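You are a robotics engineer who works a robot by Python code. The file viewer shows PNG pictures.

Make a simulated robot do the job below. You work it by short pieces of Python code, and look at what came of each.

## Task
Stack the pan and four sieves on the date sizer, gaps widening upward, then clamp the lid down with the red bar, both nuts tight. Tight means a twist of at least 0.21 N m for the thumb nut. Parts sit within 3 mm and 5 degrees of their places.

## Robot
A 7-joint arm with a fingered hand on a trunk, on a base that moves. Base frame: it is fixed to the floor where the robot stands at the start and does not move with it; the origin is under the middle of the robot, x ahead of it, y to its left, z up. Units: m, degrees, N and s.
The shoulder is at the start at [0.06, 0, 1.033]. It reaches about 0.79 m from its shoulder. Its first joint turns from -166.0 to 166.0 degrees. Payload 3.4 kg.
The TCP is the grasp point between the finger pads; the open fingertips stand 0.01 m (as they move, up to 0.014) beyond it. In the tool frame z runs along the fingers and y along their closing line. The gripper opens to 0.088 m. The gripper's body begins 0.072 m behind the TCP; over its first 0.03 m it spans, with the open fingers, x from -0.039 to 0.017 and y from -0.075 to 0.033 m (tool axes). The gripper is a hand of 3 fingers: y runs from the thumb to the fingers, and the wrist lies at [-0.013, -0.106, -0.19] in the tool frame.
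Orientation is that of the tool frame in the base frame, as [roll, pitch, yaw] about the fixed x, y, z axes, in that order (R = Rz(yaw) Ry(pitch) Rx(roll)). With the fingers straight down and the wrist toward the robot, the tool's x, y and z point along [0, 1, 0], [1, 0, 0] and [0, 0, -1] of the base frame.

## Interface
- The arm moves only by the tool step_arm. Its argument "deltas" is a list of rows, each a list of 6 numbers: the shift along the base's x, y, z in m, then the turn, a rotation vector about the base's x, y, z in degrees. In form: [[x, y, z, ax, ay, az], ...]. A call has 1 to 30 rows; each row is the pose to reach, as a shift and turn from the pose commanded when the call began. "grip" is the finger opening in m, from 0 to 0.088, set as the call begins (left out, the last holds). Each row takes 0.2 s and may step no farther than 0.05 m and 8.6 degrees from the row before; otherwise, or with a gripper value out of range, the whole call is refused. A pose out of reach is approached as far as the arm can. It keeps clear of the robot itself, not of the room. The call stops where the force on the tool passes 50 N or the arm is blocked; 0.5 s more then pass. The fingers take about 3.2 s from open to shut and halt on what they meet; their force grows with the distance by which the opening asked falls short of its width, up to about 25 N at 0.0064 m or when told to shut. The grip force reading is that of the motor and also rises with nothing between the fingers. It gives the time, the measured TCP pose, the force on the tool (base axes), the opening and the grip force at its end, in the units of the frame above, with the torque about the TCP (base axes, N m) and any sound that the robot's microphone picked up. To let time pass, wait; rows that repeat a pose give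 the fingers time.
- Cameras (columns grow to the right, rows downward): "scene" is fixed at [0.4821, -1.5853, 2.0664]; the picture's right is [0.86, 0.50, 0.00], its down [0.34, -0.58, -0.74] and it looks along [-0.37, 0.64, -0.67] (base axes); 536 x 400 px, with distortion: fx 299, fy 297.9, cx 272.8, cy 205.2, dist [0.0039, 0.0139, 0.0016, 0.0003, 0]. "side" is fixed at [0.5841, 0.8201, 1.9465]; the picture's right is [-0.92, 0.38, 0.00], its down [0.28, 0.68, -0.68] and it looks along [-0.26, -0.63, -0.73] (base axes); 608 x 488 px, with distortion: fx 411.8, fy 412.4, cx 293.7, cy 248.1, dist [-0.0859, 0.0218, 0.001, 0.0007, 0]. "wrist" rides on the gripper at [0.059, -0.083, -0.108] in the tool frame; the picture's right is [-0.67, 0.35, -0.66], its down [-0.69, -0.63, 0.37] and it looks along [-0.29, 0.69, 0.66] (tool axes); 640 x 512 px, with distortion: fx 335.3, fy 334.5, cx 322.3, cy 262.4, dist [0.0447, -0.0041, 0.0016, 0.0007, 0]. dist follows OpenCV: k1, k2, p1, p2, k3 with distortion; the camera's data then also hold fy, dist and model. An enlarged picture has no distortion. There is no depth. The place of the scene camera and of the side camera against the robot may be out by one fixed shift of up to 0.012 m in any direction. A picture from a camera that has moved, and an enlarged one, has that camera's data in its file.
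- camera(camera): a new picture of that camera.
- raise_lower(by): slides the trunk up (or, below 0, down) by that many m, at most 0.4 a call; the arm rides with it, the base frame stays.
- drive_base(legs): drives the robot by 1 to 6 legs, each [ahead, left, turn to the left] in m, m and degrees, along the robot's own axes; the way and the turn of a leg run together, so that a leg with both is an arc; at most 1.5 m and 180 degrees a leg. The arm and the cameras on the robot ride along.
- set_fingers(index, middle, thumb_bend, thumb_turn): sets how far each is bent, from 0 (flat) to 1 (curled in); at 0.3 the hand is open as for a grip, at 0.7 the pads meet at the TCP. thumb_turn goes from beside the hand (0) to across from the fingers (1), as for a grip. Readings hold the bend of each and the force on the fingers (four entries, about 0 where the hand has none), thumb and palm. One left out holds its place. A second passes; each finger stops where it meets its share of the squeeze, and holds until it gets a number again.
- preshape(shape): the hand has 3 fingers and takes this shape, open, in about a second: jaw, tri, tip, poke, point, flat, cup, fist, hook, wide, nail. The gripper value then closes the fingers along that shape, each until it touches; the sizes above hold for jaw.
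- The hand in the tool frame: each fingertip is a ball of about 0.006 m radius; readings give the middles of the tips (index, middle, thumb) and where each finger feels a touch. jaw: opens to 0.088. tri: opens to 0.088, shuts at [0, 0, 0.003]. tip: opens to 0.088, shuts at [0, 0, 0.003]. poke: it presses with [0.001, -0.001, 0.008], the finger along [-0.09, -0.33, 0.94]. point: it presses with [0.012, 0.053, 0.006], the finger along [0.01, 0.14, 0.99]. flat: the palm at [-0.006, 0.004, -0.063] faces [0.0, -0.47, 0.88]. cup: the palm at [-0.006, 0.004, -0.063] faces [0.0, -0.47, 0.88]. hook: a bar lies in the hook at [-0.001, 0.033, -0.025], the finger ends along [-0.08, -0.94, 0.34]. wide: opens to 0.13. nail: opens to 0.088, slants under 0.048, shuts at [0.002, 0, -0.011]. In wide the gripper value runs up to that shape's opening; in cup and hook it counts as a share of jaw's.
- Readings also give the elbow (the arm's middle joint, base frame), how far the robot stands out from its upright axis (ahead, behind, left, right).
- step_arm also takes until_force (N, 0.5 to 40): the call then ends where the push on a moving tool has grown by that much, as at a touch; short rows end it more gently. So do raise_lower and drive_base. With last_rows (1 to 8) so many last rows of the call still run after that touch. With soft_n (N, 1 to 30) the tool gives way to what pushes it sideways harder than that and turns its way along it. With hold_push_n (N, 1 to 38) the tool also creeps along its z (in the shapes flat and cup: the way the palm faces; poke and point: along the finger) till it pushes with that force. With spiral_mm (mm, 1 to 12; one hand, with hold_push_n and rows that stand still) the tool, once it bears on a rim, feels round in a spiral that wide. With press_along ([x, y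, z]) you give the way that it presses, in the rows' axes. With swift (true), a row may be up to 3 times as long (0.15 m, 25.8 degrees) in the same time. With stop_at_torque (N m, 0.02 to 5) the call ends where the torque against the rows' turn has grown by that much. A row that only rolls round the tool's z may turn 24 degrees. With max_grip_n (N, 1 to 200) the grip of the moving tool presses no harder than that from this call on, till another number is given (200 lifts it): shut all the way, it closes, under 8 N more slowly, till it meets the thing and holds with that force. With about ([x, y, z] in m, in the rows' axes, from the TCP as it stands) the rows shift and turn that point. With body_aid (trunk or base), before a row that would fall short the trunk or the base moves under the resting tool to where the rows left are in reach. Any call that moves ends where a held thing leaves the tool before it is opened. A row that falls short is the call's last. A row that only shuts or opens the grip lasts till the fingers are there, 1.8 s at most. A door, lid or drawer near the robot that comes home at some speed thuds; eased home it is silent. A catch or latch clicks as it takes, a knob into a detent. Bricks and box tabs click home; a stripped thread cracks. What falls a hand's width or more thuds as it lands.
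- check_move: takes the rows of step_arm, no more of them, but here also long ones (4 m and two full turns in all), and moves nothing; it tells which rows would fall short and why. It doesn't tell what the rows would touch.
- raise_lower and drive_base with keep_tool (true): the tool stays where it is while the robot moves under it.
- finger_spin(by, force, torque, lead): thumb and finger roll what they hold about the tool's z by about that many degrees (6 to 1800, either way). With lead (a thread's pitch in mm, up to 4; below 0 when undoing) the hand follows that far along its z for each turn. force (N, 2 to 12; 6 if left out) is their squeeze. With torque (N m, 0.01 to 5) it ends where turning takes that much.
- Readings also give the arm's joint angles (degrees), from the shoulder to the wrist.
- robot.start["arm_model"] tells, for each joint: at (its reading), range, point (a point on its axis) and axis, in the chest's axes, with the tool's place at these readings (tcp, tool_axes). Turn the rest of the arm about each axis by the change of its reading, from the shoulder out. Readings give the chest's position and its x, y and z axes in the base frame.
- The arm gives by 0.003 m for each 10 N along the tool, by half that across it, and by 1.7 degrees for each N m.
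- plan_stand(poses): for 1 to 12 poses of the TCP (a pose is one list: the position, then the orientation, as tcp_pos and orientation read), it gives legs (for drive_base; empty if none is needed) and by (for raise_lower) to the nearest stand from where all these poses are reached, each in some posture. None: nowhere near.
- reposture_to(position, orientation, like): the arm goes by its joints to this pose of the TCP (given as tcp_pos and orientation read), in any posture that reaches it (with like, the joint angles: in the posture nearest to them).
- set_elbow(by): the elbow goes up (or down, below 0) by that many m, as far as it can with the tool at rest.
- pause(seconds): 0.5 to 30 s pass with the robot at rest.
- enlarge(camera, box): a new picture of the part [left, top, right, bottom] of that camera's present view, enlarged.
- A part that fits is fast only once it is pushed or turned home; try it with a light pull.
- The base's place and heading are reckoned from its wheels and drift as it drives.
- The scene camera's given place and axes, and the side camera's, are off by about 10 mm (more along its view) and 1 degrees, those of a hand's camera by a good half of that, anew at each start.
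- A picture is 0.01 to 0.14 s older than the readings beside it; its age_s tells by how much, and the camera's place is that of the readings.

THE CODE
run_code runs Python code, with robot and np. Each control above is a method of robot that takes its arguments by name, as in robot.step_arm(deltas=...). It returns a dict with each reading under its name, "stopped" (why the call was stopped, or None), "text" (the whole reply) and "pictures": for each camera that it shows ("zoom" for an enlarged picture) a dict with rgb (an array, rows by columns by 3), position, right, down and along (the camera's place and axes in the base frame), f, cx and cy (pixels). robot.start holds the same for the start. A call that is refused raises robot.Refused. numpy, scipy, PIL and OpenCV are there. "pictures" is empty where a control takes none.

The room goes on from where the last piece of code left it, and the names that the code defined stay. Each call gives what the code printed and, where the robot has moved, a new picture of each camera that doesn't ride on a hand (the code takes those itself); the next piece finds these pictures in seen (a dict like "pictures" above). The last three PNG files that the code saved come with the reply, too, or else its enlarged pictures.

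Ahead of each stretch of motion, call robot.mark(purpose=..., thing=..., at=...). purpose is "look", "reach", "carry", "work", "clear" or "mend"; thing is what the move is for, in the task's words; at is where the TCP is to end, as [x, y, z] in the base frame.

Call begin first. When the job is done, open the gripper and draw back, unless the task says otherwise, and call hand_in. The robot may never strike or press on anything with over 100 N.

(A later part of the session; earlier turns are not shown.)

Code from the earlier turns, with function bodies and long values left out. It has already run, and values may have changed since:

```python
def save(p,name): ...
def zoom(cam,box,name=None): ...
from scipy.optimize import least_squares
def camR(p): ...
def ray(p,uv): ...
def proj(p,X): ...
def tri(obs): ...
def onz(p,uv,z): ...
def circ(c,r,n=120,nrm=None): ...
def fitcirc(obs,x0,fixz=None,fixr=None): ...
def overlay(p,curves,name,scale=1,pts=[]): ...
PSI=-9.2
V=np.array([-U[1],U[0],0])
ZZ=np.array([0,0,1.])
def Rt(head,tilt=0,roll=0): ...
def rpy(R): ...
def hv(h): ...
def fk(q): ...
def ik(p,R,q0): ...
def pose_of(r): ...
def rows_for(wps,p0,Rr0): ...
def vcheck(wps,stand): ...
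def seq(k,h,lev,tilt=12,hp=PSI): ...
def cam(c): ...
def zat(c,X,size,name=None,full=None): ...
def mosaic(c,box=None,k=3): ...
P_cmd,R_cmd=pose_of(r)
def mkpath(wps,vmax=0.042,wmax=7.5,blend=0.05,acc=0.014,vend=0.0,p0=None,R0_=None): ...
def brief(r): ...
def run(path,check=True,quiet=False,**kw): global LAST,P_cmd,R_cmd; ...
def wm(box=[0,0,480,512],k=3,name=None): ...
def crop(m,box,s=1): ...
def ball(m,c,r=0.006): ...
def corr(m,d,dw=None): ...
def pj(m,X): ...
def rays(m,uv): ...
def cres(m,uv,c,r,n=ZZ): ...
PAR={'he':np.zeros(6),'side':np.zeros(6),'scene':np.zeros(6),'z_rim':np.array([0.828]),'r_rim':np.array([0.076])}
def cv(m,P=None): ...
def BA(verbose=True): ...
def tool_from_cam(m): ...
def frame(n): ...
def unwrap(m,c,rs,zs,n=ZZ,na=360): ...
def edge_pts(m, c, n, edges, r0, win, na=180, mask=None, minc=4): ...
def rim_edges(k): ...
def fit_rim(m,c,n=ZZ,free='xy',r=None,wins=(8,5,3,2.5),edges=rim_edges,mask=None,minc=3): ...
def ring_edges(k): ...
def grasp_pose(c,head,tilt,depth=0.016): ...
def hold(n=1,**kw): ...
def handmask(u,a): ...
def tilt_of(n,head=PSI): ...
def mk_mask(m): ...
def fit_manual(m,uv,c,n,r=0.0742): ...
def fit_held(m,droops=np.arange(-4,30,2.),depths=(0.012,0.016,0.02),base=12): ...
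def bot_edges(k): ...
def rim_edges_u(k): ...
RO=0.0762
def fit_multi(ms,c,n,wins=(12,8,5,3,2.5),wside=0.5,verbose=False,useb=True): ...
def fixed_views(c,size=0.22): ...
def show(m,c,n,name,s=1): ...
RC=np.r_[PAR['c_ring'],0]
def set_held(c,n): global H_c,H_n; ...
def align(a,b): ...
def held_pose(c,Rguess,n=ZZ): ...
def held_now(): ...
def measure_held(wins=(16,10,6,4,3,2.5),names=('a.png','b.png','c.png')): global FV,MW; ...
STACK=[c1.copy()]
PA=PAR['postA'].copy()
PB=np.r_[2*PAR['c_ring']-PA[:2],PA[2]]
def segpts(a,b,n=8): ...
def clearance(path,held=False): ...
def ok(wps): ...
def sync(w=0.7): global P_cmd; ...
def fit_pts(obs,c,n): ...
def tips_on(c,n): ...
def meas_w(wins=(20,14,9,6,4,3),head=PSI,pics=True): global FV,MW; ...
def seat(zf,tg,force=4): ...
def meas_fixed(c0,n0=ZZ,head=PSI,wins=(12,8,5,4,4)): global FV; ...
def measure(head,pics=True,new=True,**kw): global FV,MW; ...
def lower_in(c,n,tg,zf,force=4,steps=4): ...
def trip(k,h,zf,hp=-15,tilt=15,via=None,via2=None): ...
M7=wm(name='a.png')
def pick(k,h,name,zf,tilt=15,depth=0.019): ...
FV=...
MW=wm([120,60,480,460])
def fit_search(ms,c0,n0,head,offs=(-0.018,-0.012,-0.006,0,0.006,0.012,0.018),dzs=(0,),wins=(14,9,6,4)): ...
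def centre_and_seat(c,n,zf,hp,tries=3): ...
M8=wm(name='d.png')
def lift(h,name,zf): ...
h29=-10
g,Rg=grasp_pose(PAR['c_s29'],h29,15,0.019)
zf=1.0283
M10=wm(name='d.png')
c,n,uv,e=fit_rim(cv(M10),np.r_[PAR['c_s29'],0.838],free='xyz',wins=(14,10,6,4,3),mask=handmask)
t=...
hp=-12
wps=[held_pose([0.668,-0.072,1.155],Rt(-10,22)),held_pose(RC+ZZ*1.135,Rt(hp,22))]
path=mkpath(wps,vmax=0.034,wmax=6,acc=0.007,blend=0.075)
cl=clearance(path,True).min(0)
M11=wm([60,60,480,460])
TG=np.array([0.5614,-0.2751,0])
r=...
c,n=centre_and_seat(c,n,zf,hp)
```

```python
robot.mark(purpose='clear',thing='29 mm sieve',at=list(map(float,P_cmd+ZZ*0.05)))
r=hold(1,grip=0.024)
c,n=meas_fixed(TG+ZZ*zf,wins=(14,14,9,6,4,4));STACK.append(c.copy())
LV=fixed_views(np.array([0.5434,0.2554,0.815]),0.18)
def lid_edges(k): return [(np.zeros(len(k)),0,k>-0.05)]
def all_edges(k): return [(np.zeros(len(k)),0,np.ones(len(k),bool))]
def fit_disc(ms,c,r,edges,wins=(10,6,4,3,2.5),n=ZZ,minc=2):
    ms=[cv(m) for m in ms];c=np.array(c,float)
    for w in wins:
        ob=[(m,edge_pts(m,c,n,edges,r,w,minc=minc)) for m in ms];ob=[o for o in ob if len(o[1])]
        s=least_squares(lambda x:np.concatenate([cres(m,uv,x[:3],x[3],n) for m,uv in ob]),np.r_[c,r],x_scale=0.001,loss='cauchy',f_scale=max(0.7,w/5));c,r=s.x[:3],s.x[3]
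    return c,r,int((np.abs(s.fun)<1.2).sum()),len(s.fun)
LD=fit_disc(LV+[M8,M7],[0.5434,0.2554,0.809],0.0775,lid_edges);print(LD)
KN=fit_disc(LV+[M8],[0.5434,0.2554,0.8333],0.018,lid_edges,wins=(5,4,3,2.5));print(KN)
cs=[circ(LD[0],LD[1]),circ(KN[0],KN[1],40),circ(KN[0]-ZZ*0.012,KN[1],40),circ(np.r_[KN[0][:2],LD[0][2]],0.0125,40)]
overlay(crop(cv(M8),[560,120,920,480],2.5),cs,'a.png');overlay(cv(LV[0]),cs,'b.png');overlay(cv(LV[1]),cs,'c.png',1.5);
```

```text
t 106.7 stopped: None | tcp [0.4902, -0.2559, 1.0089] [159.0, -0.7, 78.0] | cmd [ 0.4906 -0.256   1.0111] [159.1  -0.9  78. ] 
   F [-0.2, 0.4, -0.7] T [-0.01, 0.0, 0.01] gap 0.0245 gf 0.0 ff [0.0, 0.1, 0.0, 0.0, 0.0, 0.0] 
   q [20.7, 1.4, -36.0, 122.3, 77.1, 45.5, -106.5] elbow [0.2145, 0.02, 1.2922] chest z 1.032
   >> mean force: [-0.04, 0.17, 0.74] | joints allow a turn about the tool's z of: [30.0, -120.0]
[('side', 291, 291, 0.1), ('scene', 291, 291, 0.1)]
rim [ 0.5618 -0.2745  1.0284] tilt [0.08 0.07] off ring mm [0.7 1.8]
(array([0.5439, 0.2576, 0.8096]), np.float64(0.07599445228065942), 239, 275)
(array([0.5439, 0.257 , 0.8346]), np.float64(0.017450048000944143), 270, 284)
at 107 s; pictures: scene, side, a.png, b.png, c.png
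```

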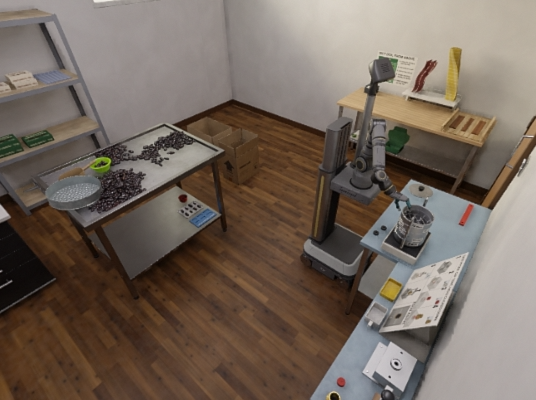

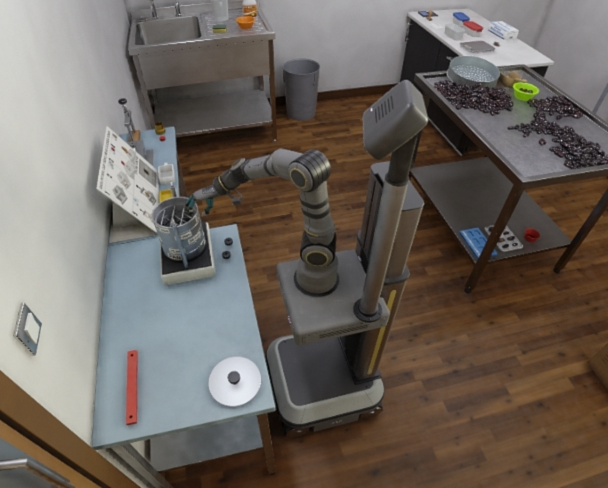

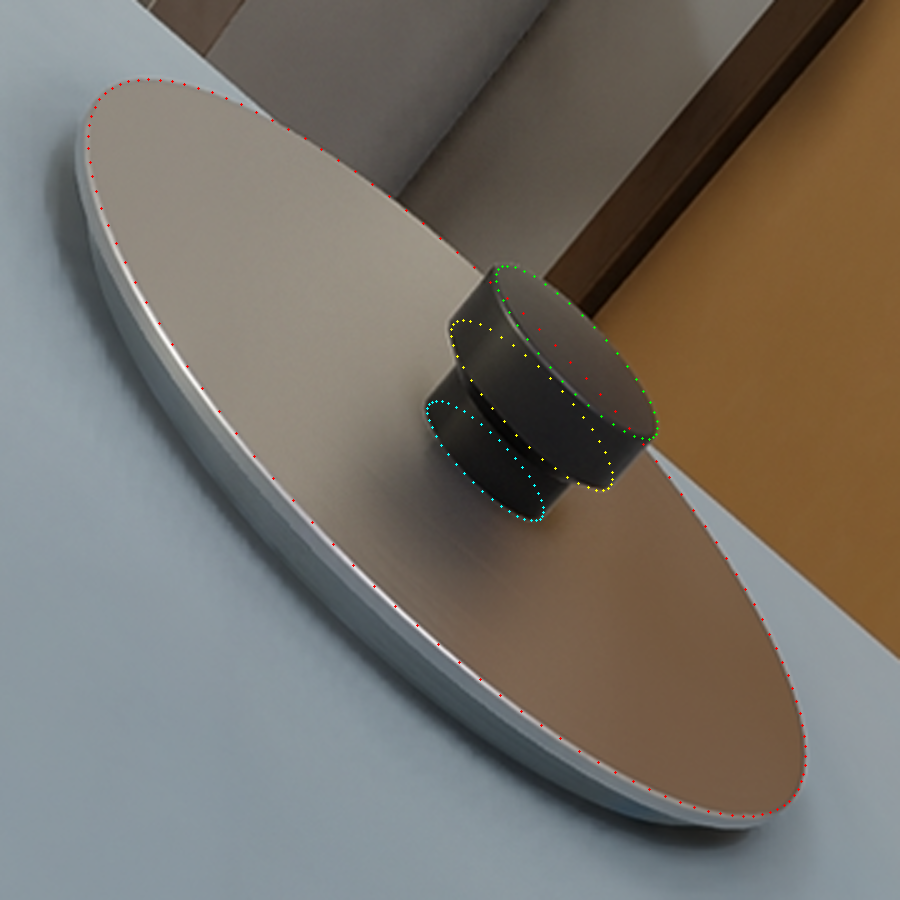

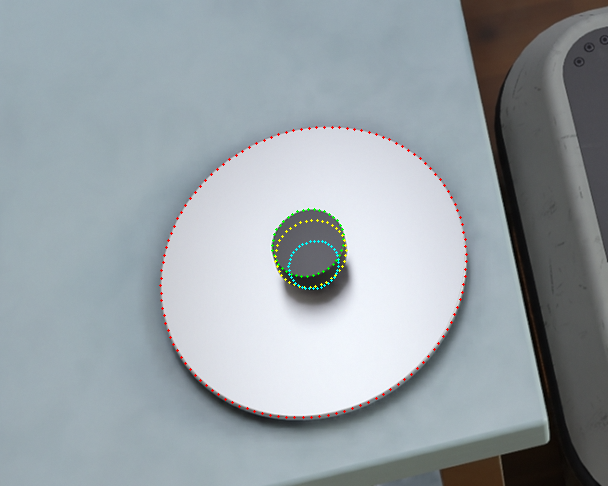

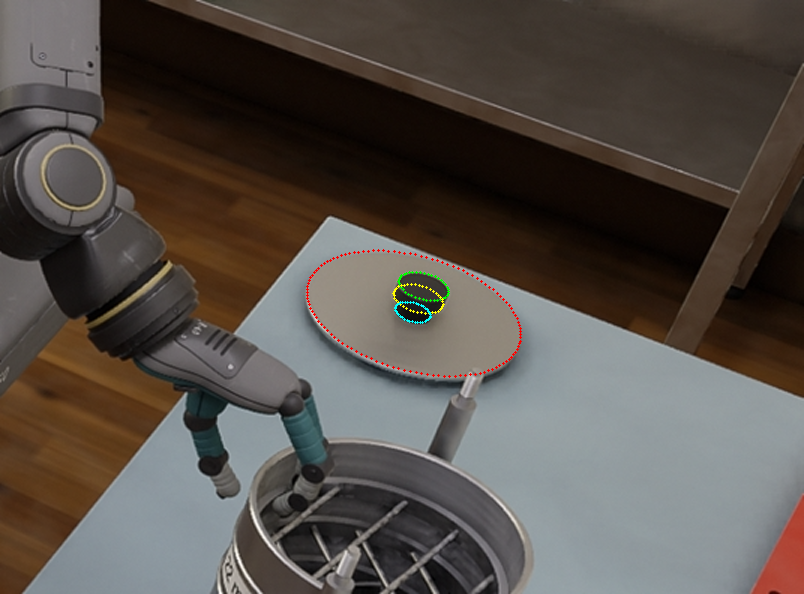

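```python
LC=np.array([0.5439,0.2573,0.8093])
def lid_plan(h,hp):
    Rg=Rt(h,0);g=np.r_[LC[:2],0.8272]+Rg@np.array([0.001,0.0007,-0.003])
    go=[(P_cmd+ZZ*0.05,R_cmd),(np.array([0.49,-0.12,1.075]),Rt(5,8)),(g+ZZ*0.13-V*0.03,Rg),(g+ZZ*0.055,Rg),(g,Rg)]
    back=[(g+ZZ*0.06,Rg),(np.array([0.56,0.0,1.11]),Rt((h+hp)/2,0)),(RC+ZZ*1.13,Rt(hp,0)),(RC+ZZ*1.052,Rt(hp,0))]
    return go,back
go,back=lid_plan(22,PSI);t=ok(go+back);print(t)
path=mkpath(go[:-1],blend=[0.012,0.06,0.06]);cl=clearance(path)[:,0].min();print(cl,len(path))
assert t.startswith('every') and cl>0.03
robot.mark(purpose='reach',thing='lid',at=list(map(float,go[-1][0])))
r=run(path,grip=0.052)
M12=wm(name='a.png');M12['id']=12
print(fit_disc([M12]+LV,LC,0.076,lid_edges),fit_disc([M12]+LV,KN[0],0.0175,lid_edges,wins=(8,5,3)),tool_from_cam(M12)[0])
overlay(cv(M12),cs,'a.png');
```

```text
every row is in reach
0.04064582966518491 18
t 111.6 stopped: None | tcp [0.5445, 0.257, 0.885] [-180.0, 0.0, 112.1] | cmd [0.5442 0.2585 0.8852] [180.   0. 112.] 
   F [0.9, -0.5, 0.1] T [0.0, 0.0, -0.01] gap 0.0502 gf 0.1 ff [0.0, 0.0, 0.0, 0.1, 0.1, 0.0] 
   q [6.2, 11.4, 47.4, 130.9, -72.9, 13.0, 75.0] elbow [0.2751, 0.0553, 1.2828] chest z 1.0319
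   >> joints allow a turn about the tool's z of: [190.0, 0.0]
(array([0.5441, 0.2577, 0.812 ]), np.float64(0.07544408270383139), 216, 280) (array([0.5446, 0.2573, 0.8355]), np.float64(0.017816516823350653), 185, 295) [0.5445 0.2573 0.8854]
at 112 s; pictures: scene, side, a.png
```

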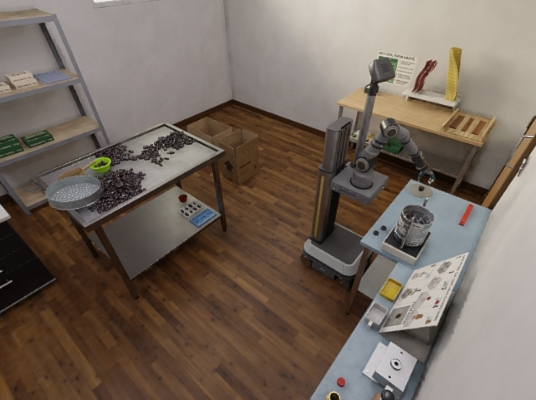

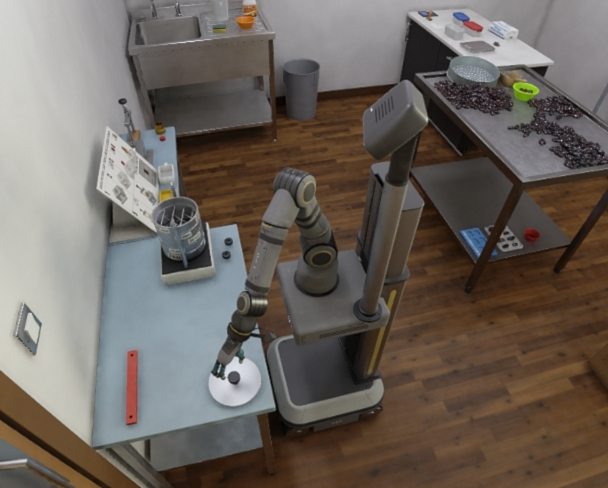

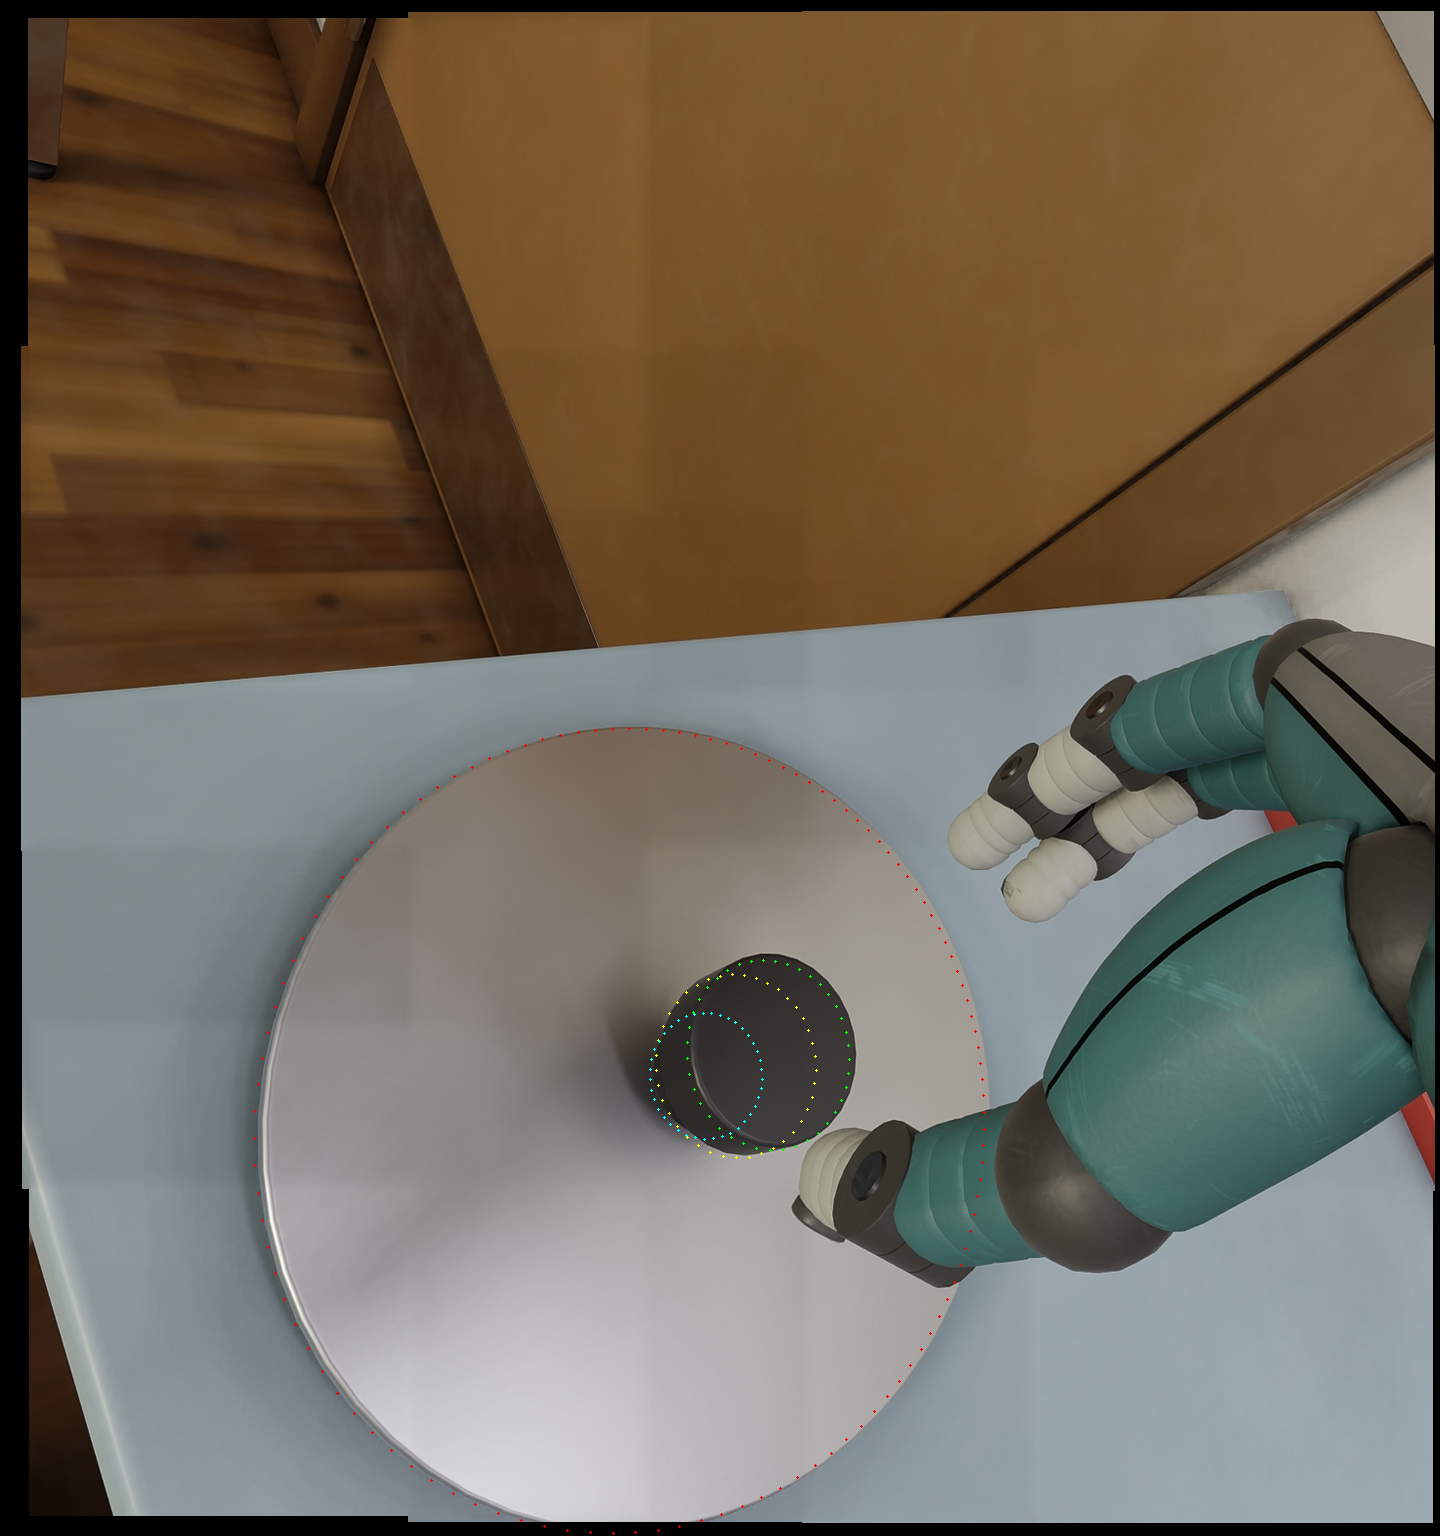

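```python
t=ok(go[-1:]+back);print(t);assert t.startswith('every')
sync()
r=run(mkpath([(go[-1][0]+np.array([0.0005,0,0]),go[-1][1])]));assert not r['stopped']
r=hold(1,grip=0.0)
assert r['finger forces'][4]>12
set_held(LC,ZZ)
robot.mark(purpose='carry',thing='lid',at=[0.5615,-0.275,1.052])
r=run(mkpath([(P_cmd+ZZ*0.045,R_cmd)],acc=0.01))
def fit_lid(ms,c,n,wins=(14,10,6,4,3),r=0.076):
    ms=[cv(m) for m in ms];c=np.array(c,float);n=np.array(n,float)
    for w in wins:
        ob=[(m,edge_pts(m,c,n,lambda k:[(-0.0003*k,0,np.ones(len(k),bool))],r,w if m['cam']=='wrist' else max(2,w/2),mask=mk_mask(m) if m['cam']=='wrist' else None,minc=2),0.5 if m['cam']=='wrist' else 0.7) for m in ms];ob=[o for o in ob if len(o[1])]
        un=lambda x:(c+x[:3],(n+np.r_[x[3:],0])/np.linalg.norm(n+np.r_[x[3:],0]))
        s=least_squares(lambda x:np.concatenate([cres(m,uv,un(x)[0],r,un(x)[1])*wt for m,uv,wt in ob]),np.zeros(5),x_scale=0.001,loss='cauchy',f_scale=max(0.7,w/5));c,n=un(s.x)
    return c,n,int((np.abs(s.fun)<1).sum())
def measure_lid():
    global MW,FV
    c0,n0=held_now();MW=wm([30,100,480,512]);FV=fixed_views(c0,0.22)
    c1,n1,k1=fit_lid(FV,c0,n0,wins=(14,14,10,6,4,4));c,n,k=fit_lid([MW]+FV,c1,n1,wins=(10,6,4,3))
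    print('fixed',c1,tilt_of(n1),k1,'all',c,tilt_of(n),k,'pred',c0);tips_on(c,n)
    for m,nm in zip([MW]+FV,'abc'): overlay(cv(m),[circ(c,0.076,nrm=n),circ(c+n*0.025,0.0175,40,n),circ(c+n*0.013,0.0175,40,n)],nm+'.png')
    return c,n,c1,n1
c,n,c1,n1=measure_lid()
```

```text
every row is in reach
t 113.0 stopped: None | tcp [0.5432, 0.2566, 0.8304] [-180.0, 0.0, 112.1] | cmd [0.5447 0.2585 0.8302] [180.   0. 112.] 
   F [0.7, -1.3, 0.3] T [0.01, 0.02, -0.03] gap 0.0502 gf 0.1 ff [0.0, 0.0, 0.0, 0.0, 0.0, 0.0] 
   q [2.7, 24.3, 44.1, 131.5, -114.1, 19.6, 111.3] elbow [0.3236, 0.0497, 1.2592] chest z 1.032
   >> joints allow a turn about the tool's z of: [190.0, -350.0]
t 115.6 stopped: None | tcp [0.5434, 0.2562, 0.8306] [-180.0, -0.1, 112.0] | cmd [0.5447 0.2585 0.8302] [180.   0. 112.] 
   F [1.1, 0.4, 2.4] T [0.04, -0.01, -0.06] gap 0.0248 gf 25.1 ff [16.1, 7.4, 0.0, 0.1, 23.7, 0.0] 
   q [2.9, 24.3, 44.3, 131.6, -114.5, 19.7, 111.7] elbow [0.3248, 0.0468, 1.2614] chest z 1.0321
   >> mean force: [0.07, 0.3, 0.51] | touch: [[0.0049, 0.017, 0.004], [-0.0079, 0.0158, 0.003], [0.0006, -0.0164, 0.0015]] | joints allow a turn about the tool's z of: [190.0, -350.0]
t 117.2 stopped: None | tcp [0.5428, 0.2565, 0.874] [179.9, 0.0, 112.1] | cmd [0.5447 0.2585 0.8752] [180.   0. 112.] 
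   F [0.8, 0.5, -1.5] T [0.01, -0.01, 0.01] gap 0.0242 gf 24.8 ff [15.4, 8.2, 0.0, 0.0, 24.1, 0.0] 
   q [3.0, 13.0, 44.1, 131.3, -82.3, 12.9, 84.1] elbow [0.2784, 0.0605, 1.277] chest z 1.032
   >> touch: [[0.0063, 0.0176, 0.0029], [-0.0071, 0.0157, 0.003], [0.0005, -0.0187, 0.0021]] | joints allow a turn about the tool's z of: [190.0, 0.0]
fixed [0.543  0.2555 0.8525] [-0.14 -0.31] 316 all [0.5431 0.2566 0.8536] [-0.12 -1.46] 302 pred [0.5439 0.2573 0.8543]
  tips (r,z) mm [[22.5, 17.7], [21.2, 17.1], [20.7, 18.4]]
  touch (r,z) mm [[20.3, 17.5], [17.8, 17.7], [17.6, 18.9]]
at 117 s; pictures: scene, side, a.png, b.png, c.png
```

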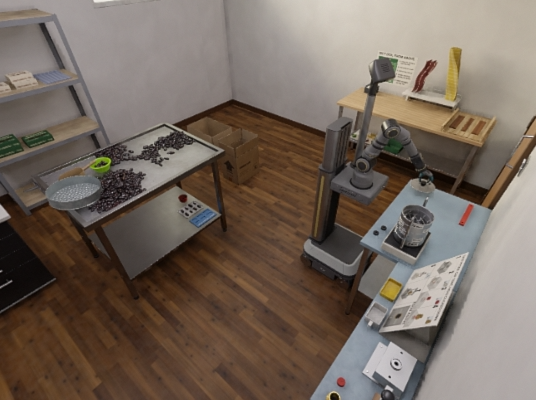

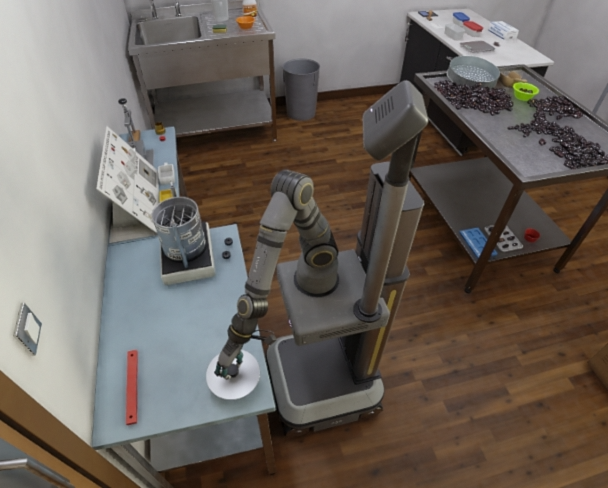

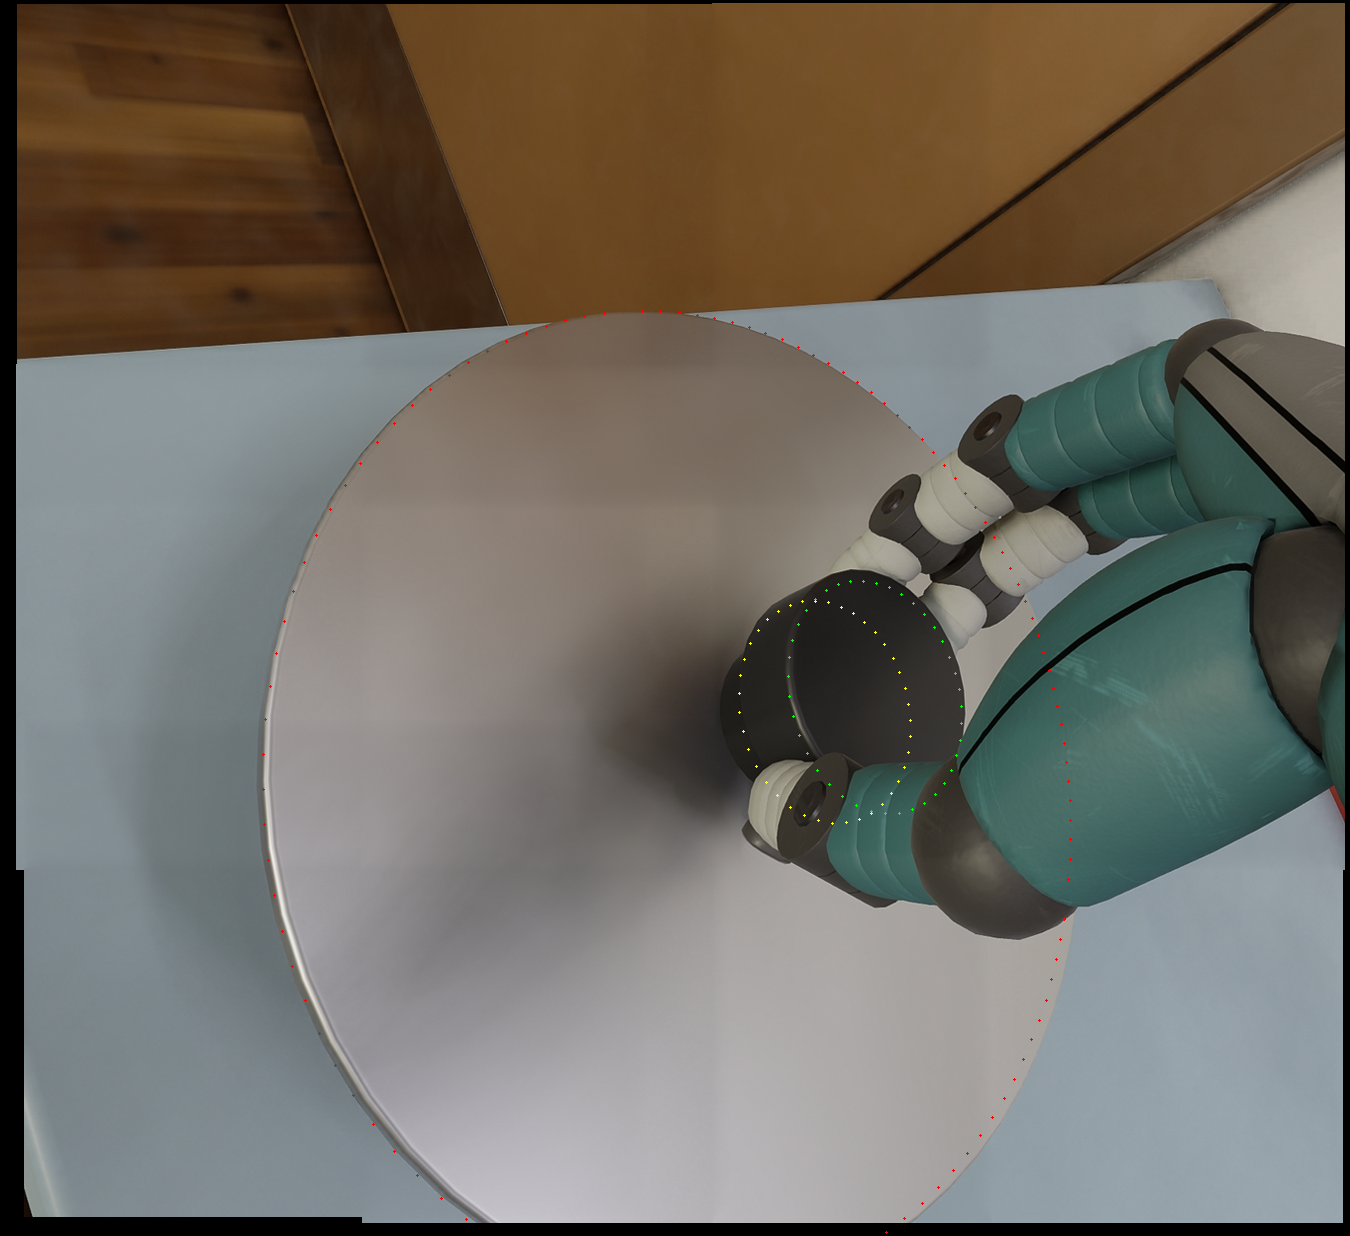

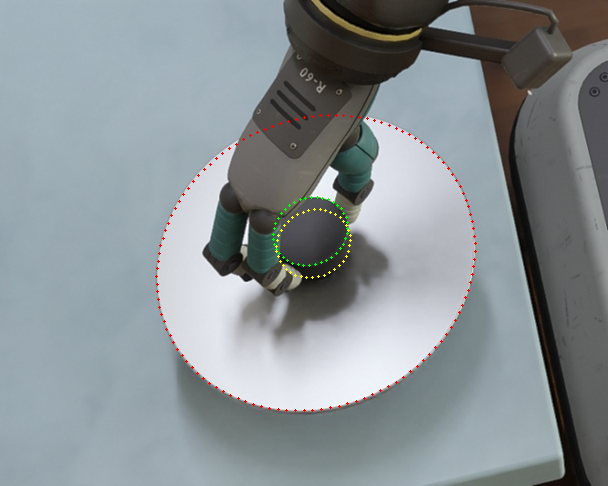

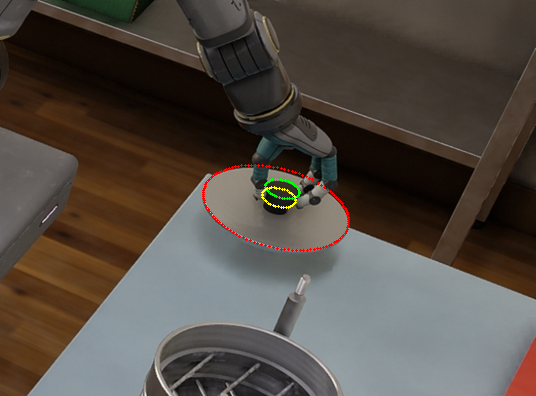

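```python
set_held(c1,n1);zf=1.0316;TG=np.array([0.5615,-0.2750,0]);Rp=Rt(-12,0)
wps=[held_pose([0.565,0.03,1.10],Rt(8,0)),held_pose(TG+ZZ*1.125+V*0.12,Rt(-6,0)),held_pose(TG+ZZ*1.118,Rp),held_pose(TG+ZZ*(zf+0.012),Rp)]
path=mkpath(wps,vmax=0.038,acc=0.008,blend=[0.1,0.05,0.025])
posts=np.vstack([segpts(np.r_[p[:2],0.86],p,90) for p in (PA,PB)])
d=[np.linalg.norm(np.vstack([circ(p+R@H_c-ZZ*h,rr,60) for h,rr in((0,RO),(0.009,0.07),(0.009,0.05),(0.009,0.03),(0.009,0.01))])[:,None]-posts[None],axis=2).min()-0.008 for p,R in path]
print(np.round(d,3))
k=[i for i,(p,R) in enumerate(path) if np.linalg.norm((p+R@H_c-TG)[:2])>0.03][-1]+1
slow=mkpath(wps[2:],vmax=0.02,acc=0.02,blend=0.022,p0=path[k-1][0],R0_=path[k-1][1]);print(len(path),k,len(slow))
assert min(d)>0.008
r=run(path[:k]+slow)
c,n,c1,n1=measure_lid()
```

```text
[0.35  0.341 0.327 0.307 0.283 0.257 0.232 0.206 0.18  0.151 0.119 0.087 0.057 0.03  0.026 0.029 0.028 0.025 0.023 0.012 0.011 0.011 0.011]
23 18 7
t 123.6 stopped: None | tcp [0.5656, -0.2747, 1.0658] [-179.8, 0.3, 78.3] | cmd [ 0.5646 -0.2734  1.0663] [-179.7    0.2   78. ] 
   F [-0.4, 0.3, -1.7] T [-0.01, -0.03, 0.04] gap 0.0236 gf 25.6 ff [16.5, 10.5, 0.0, 0.0, 23.1, 0.1] 
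   q [45.7, 15.7, 5.9, 83.8, 25.1, 52.8, -48.1] elbow [0.2553, -0.031, 1.273] chest z 1.0326
   >> touch: [[0.0018, 0.0169, 0.0031], [-0.0069, 0.0162, 0.0032], [0.0011, -0.0178, 0.0032]] | joints allow a turn about the tool's z of: [130.0, -60.0]
fixed [ 0.5653 -0.2751  1.0454] [-0.05  0.9 ] 296 all [ 0.5652 -0.275   1.0456] [-0.41  0.86] 373 pred [ 0.5615 -0.275   1.0436]
  tips (r,z) mm [[21.2, 17.1], [21.6, 16.4], [20.1, 18.5]]
  touch (r,z) mm [[18.0, 17.1], [18.4, 16.8], [16.9, 17.3]]
at 124 s; pictures: scene, side, a.png, b.png, c.png
```

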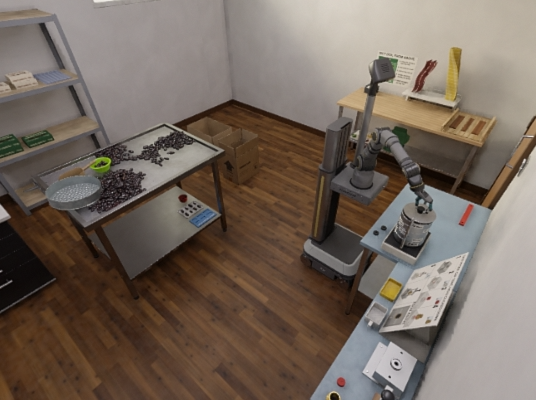

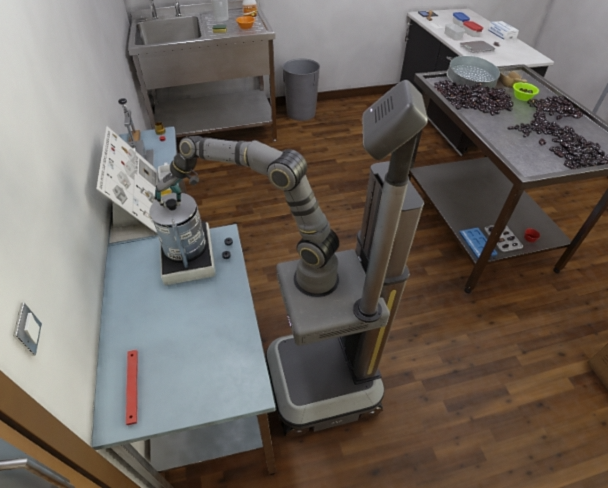

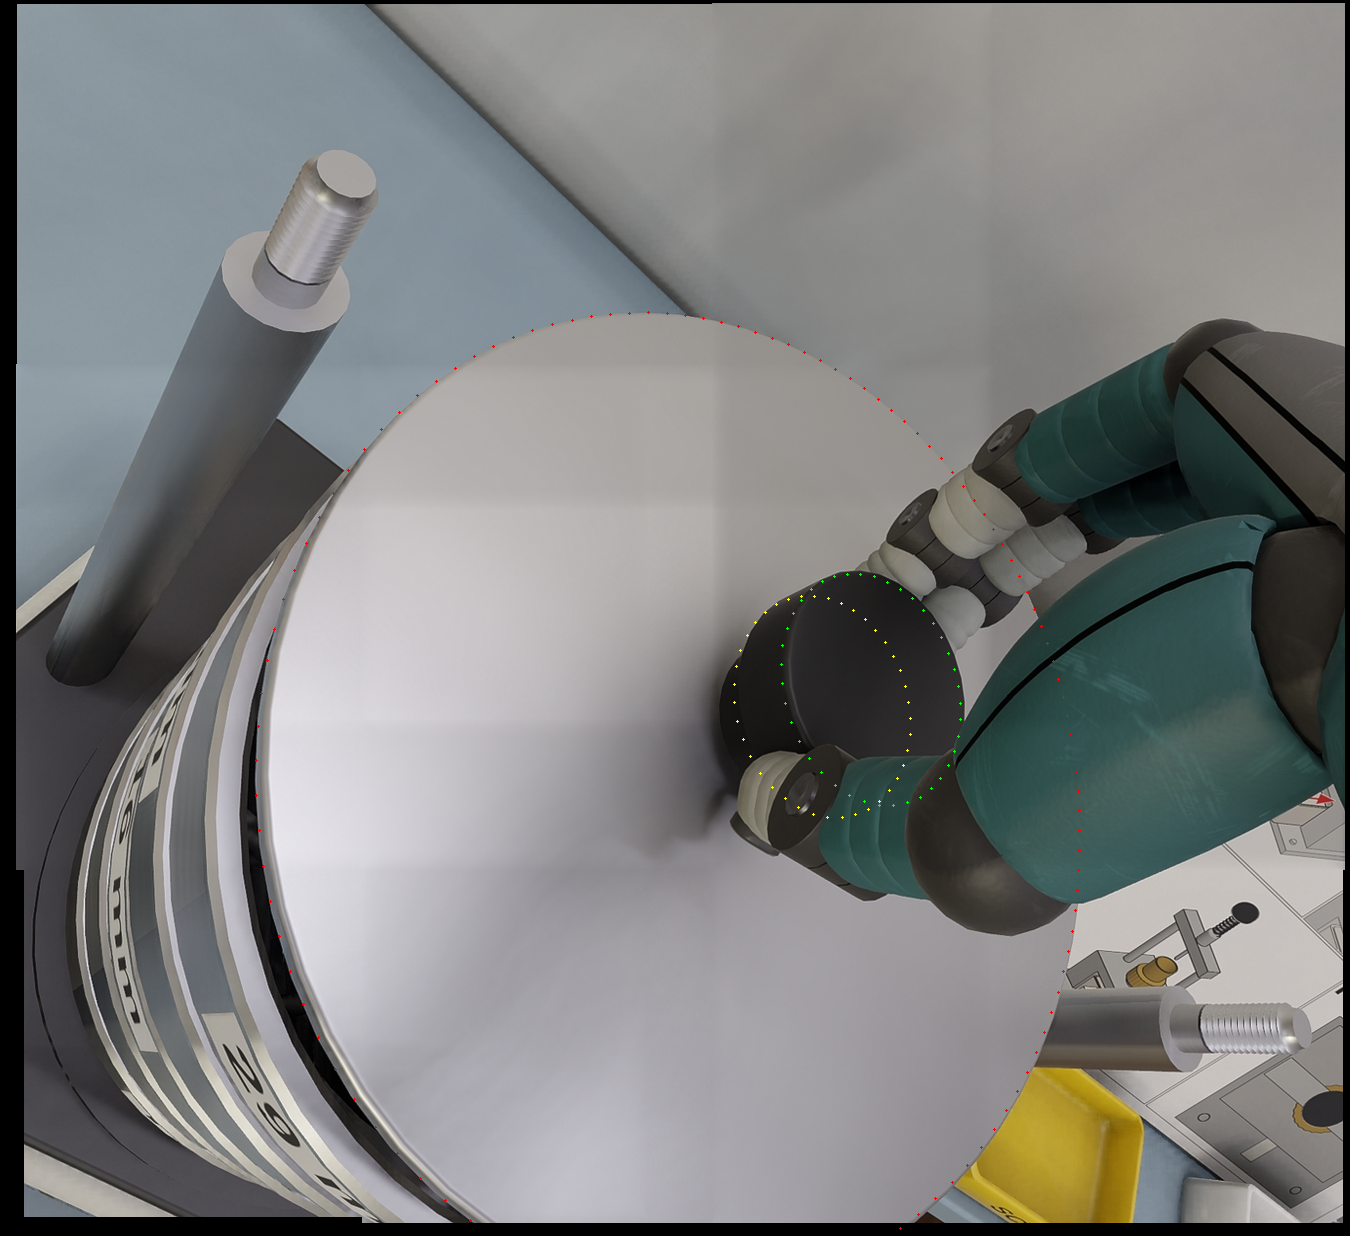

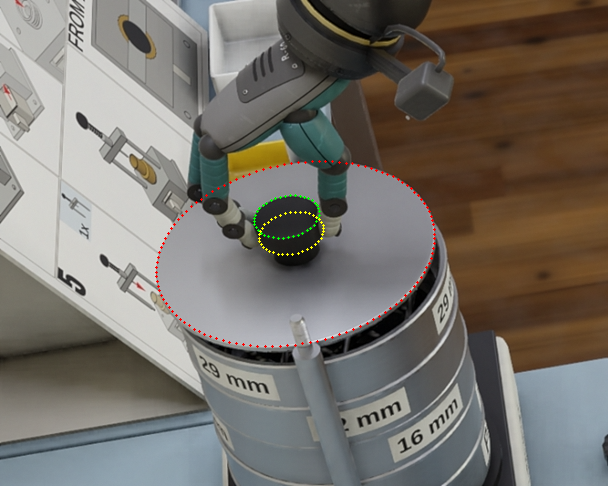

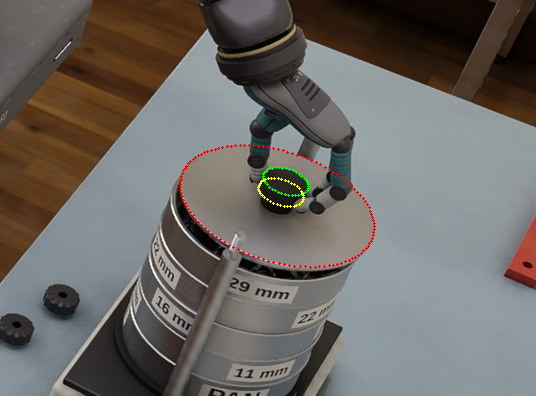

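```python
M13=MW;M13['id']=13
set_held(c1,n1)
r=run([held_pose(TG+ZZ*(zf+d),R_cmd) for d in (0.012,0.009,0.006,0.003,0.0,-0.003)],until_force=6,check=False)
c,n,c1,n1=measure_lid();M14=MW;M14['id']=14
```

```text
t 125.5 stopped: stopped in row 6: the force on the tool changed by as much as was asked; the commanded pose now lies on the row's line, as far along as the tool got | tcp [0.5623, -0.2738, 1.0557] [-179.6, -0.7, 78.3] | cmd [ 0.5623 -0.2738  1.0557] [-179.6   -0.7   78.3] 
   F [0.3, 1.0, -1.5] T [-0.03, 0.02, 0.0] gap 0.0237 gf 25.3 ff [16.7, 11.5, 0.0, 0.1, 24.2, 0.0] 
   q [46.5, 15.9, 5.9, 85.4, 26.5, 52.3, -49.5] elbow [0.256, -0.0278, 1.2723] chest z 1.0325
   >> touch: [[0.0018, 0.0174, 0.0027], [-0.0072, 0.0173, 0.0029], [-0.0006, -0.0175, 0.0019]] | joints allow a turn about the tool's z of: [140.0, -60.0] | stopped in row 6: the force on the tool changed by as much as was asked; the commanded pose now lies on the row's line, as far along as the tool got
fixed [ 0.561  -0.2759  1.035 ] [0.93 2.12] 284 all [ 0.5609 -0.2758  1.0355] [0.11 1.98] 341 pred [ 0.5629 -0.2752  1.0348]
  tips (r,z) mm [[21.1, 18.0], [22.2, 17.1], [20.4, 19.4]]
  touch (r,z) mm [[18.3, 18.3], [18.9, 17.7], [16.8, 19.2]]
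at 125 s; pictures: scene, side, a.png, b.png, c.png
```

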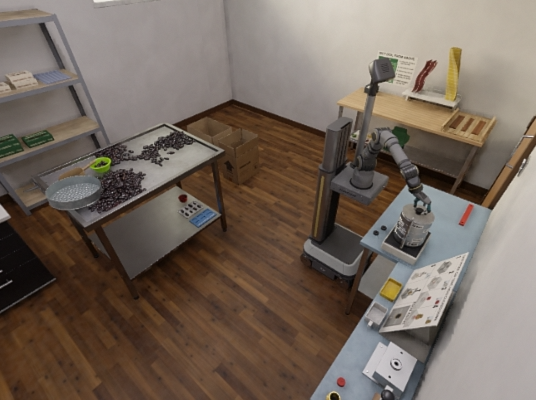

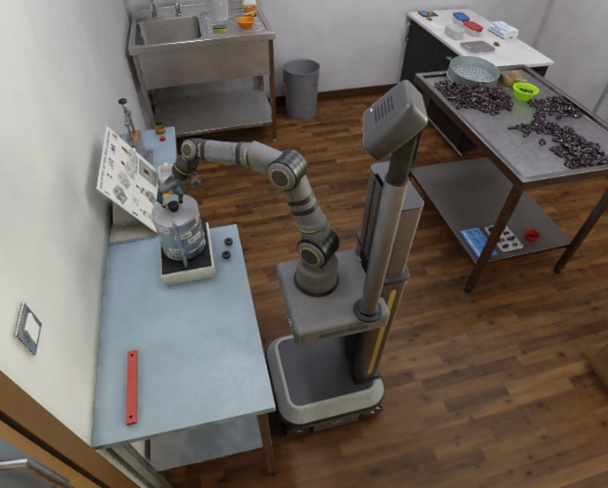

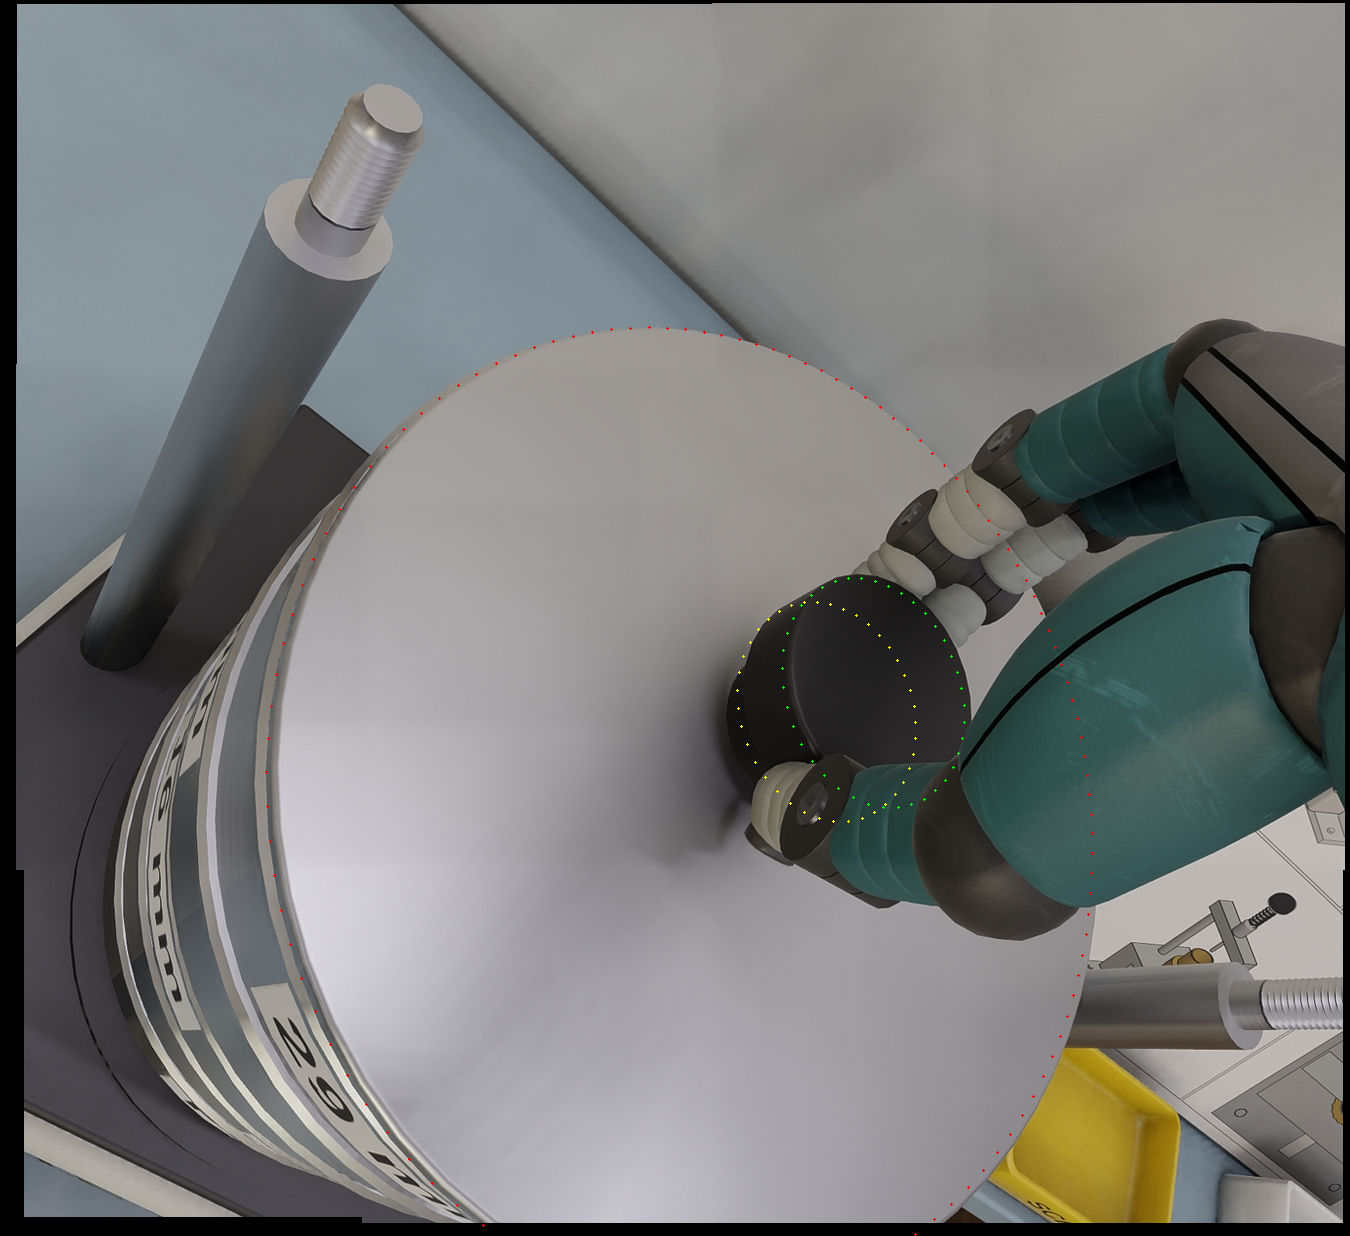

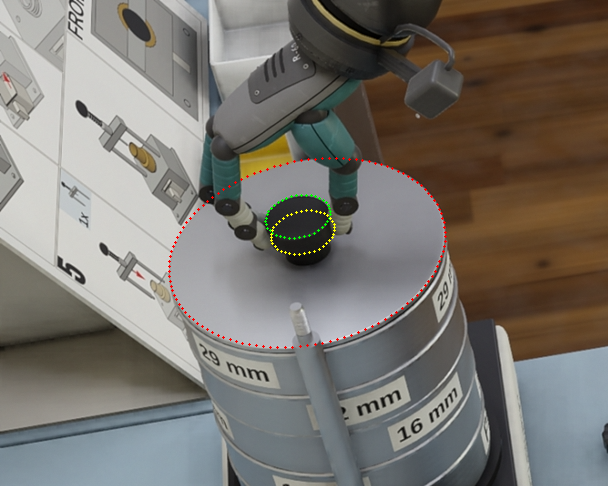

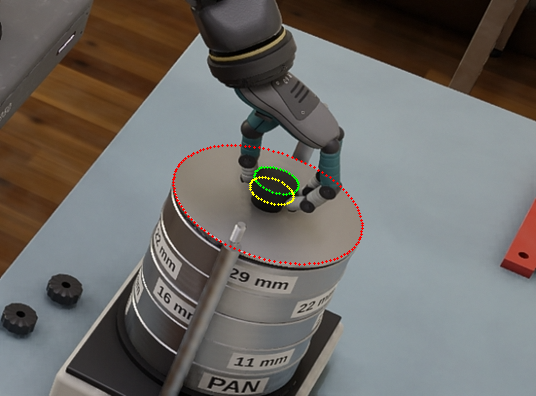

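```python
robot.mark(purpose='work',thing='lid',at=list(map(float,P_cmd+np.array([0.001,0.002,-0.004]))))
set_held(c1,n1)
d=np.array([0.0008,0.0022,0])
r=run([(P_cmd+d+ZZ*z,R_cmd) for z in (0.0005,-0.001,-0.003,-0.005,-0.007)],until_force=7,check=False)
c,n,c1,n1=measure_lid()
```

```text
t 126.7 stopped: None | tcp [0.5619, -0.2719, 1.0518] [-179.9, -0.9, 78.1] | cmd [ 0.5631 -0.2716  1.0487] [-179.6   -0.7   78.3] 
   F [1.3, -1.3, 5.8] T [-0.04, -0.04, 0.0] gap 0.0237 gf 25.1 ff [17.2, 12.1, 0.0, 0.0, 24.4, 0.0] 
   q [46.4, 15.5, 6.1, 86.8, 27.0, 51.1, -50.1] elbow [0.256, -0.0305, 1.272] chest z 1.0328
   >> touch: [[0.0019, 0.0171, 0.0039], [-0.0078, 0.0172, 0.0033], [-0.0009, -0.0187, 0.0021]] | joints allow a turn about the tool's z of: [140.0, -70.0]
fixed [ 0.5615 -0.2736  1.0316] [-0.19  0.09] 302 all [ 0.5619 -0.2738  1.0318] [-0.02 -0.02] 309 pred [ 0.5618 -0.2737  1.028 ]
  tips (r,z) mm [[21.2, 17.4], [22.2, 16.9], [20.4, 18.7]]
  touch (r,z) mm [[18.2, 16.5], [19.0, 17.0], [18.0, 18.3]]
at 127 s; pictures: scene, side, a.png, b.png, c.png
```

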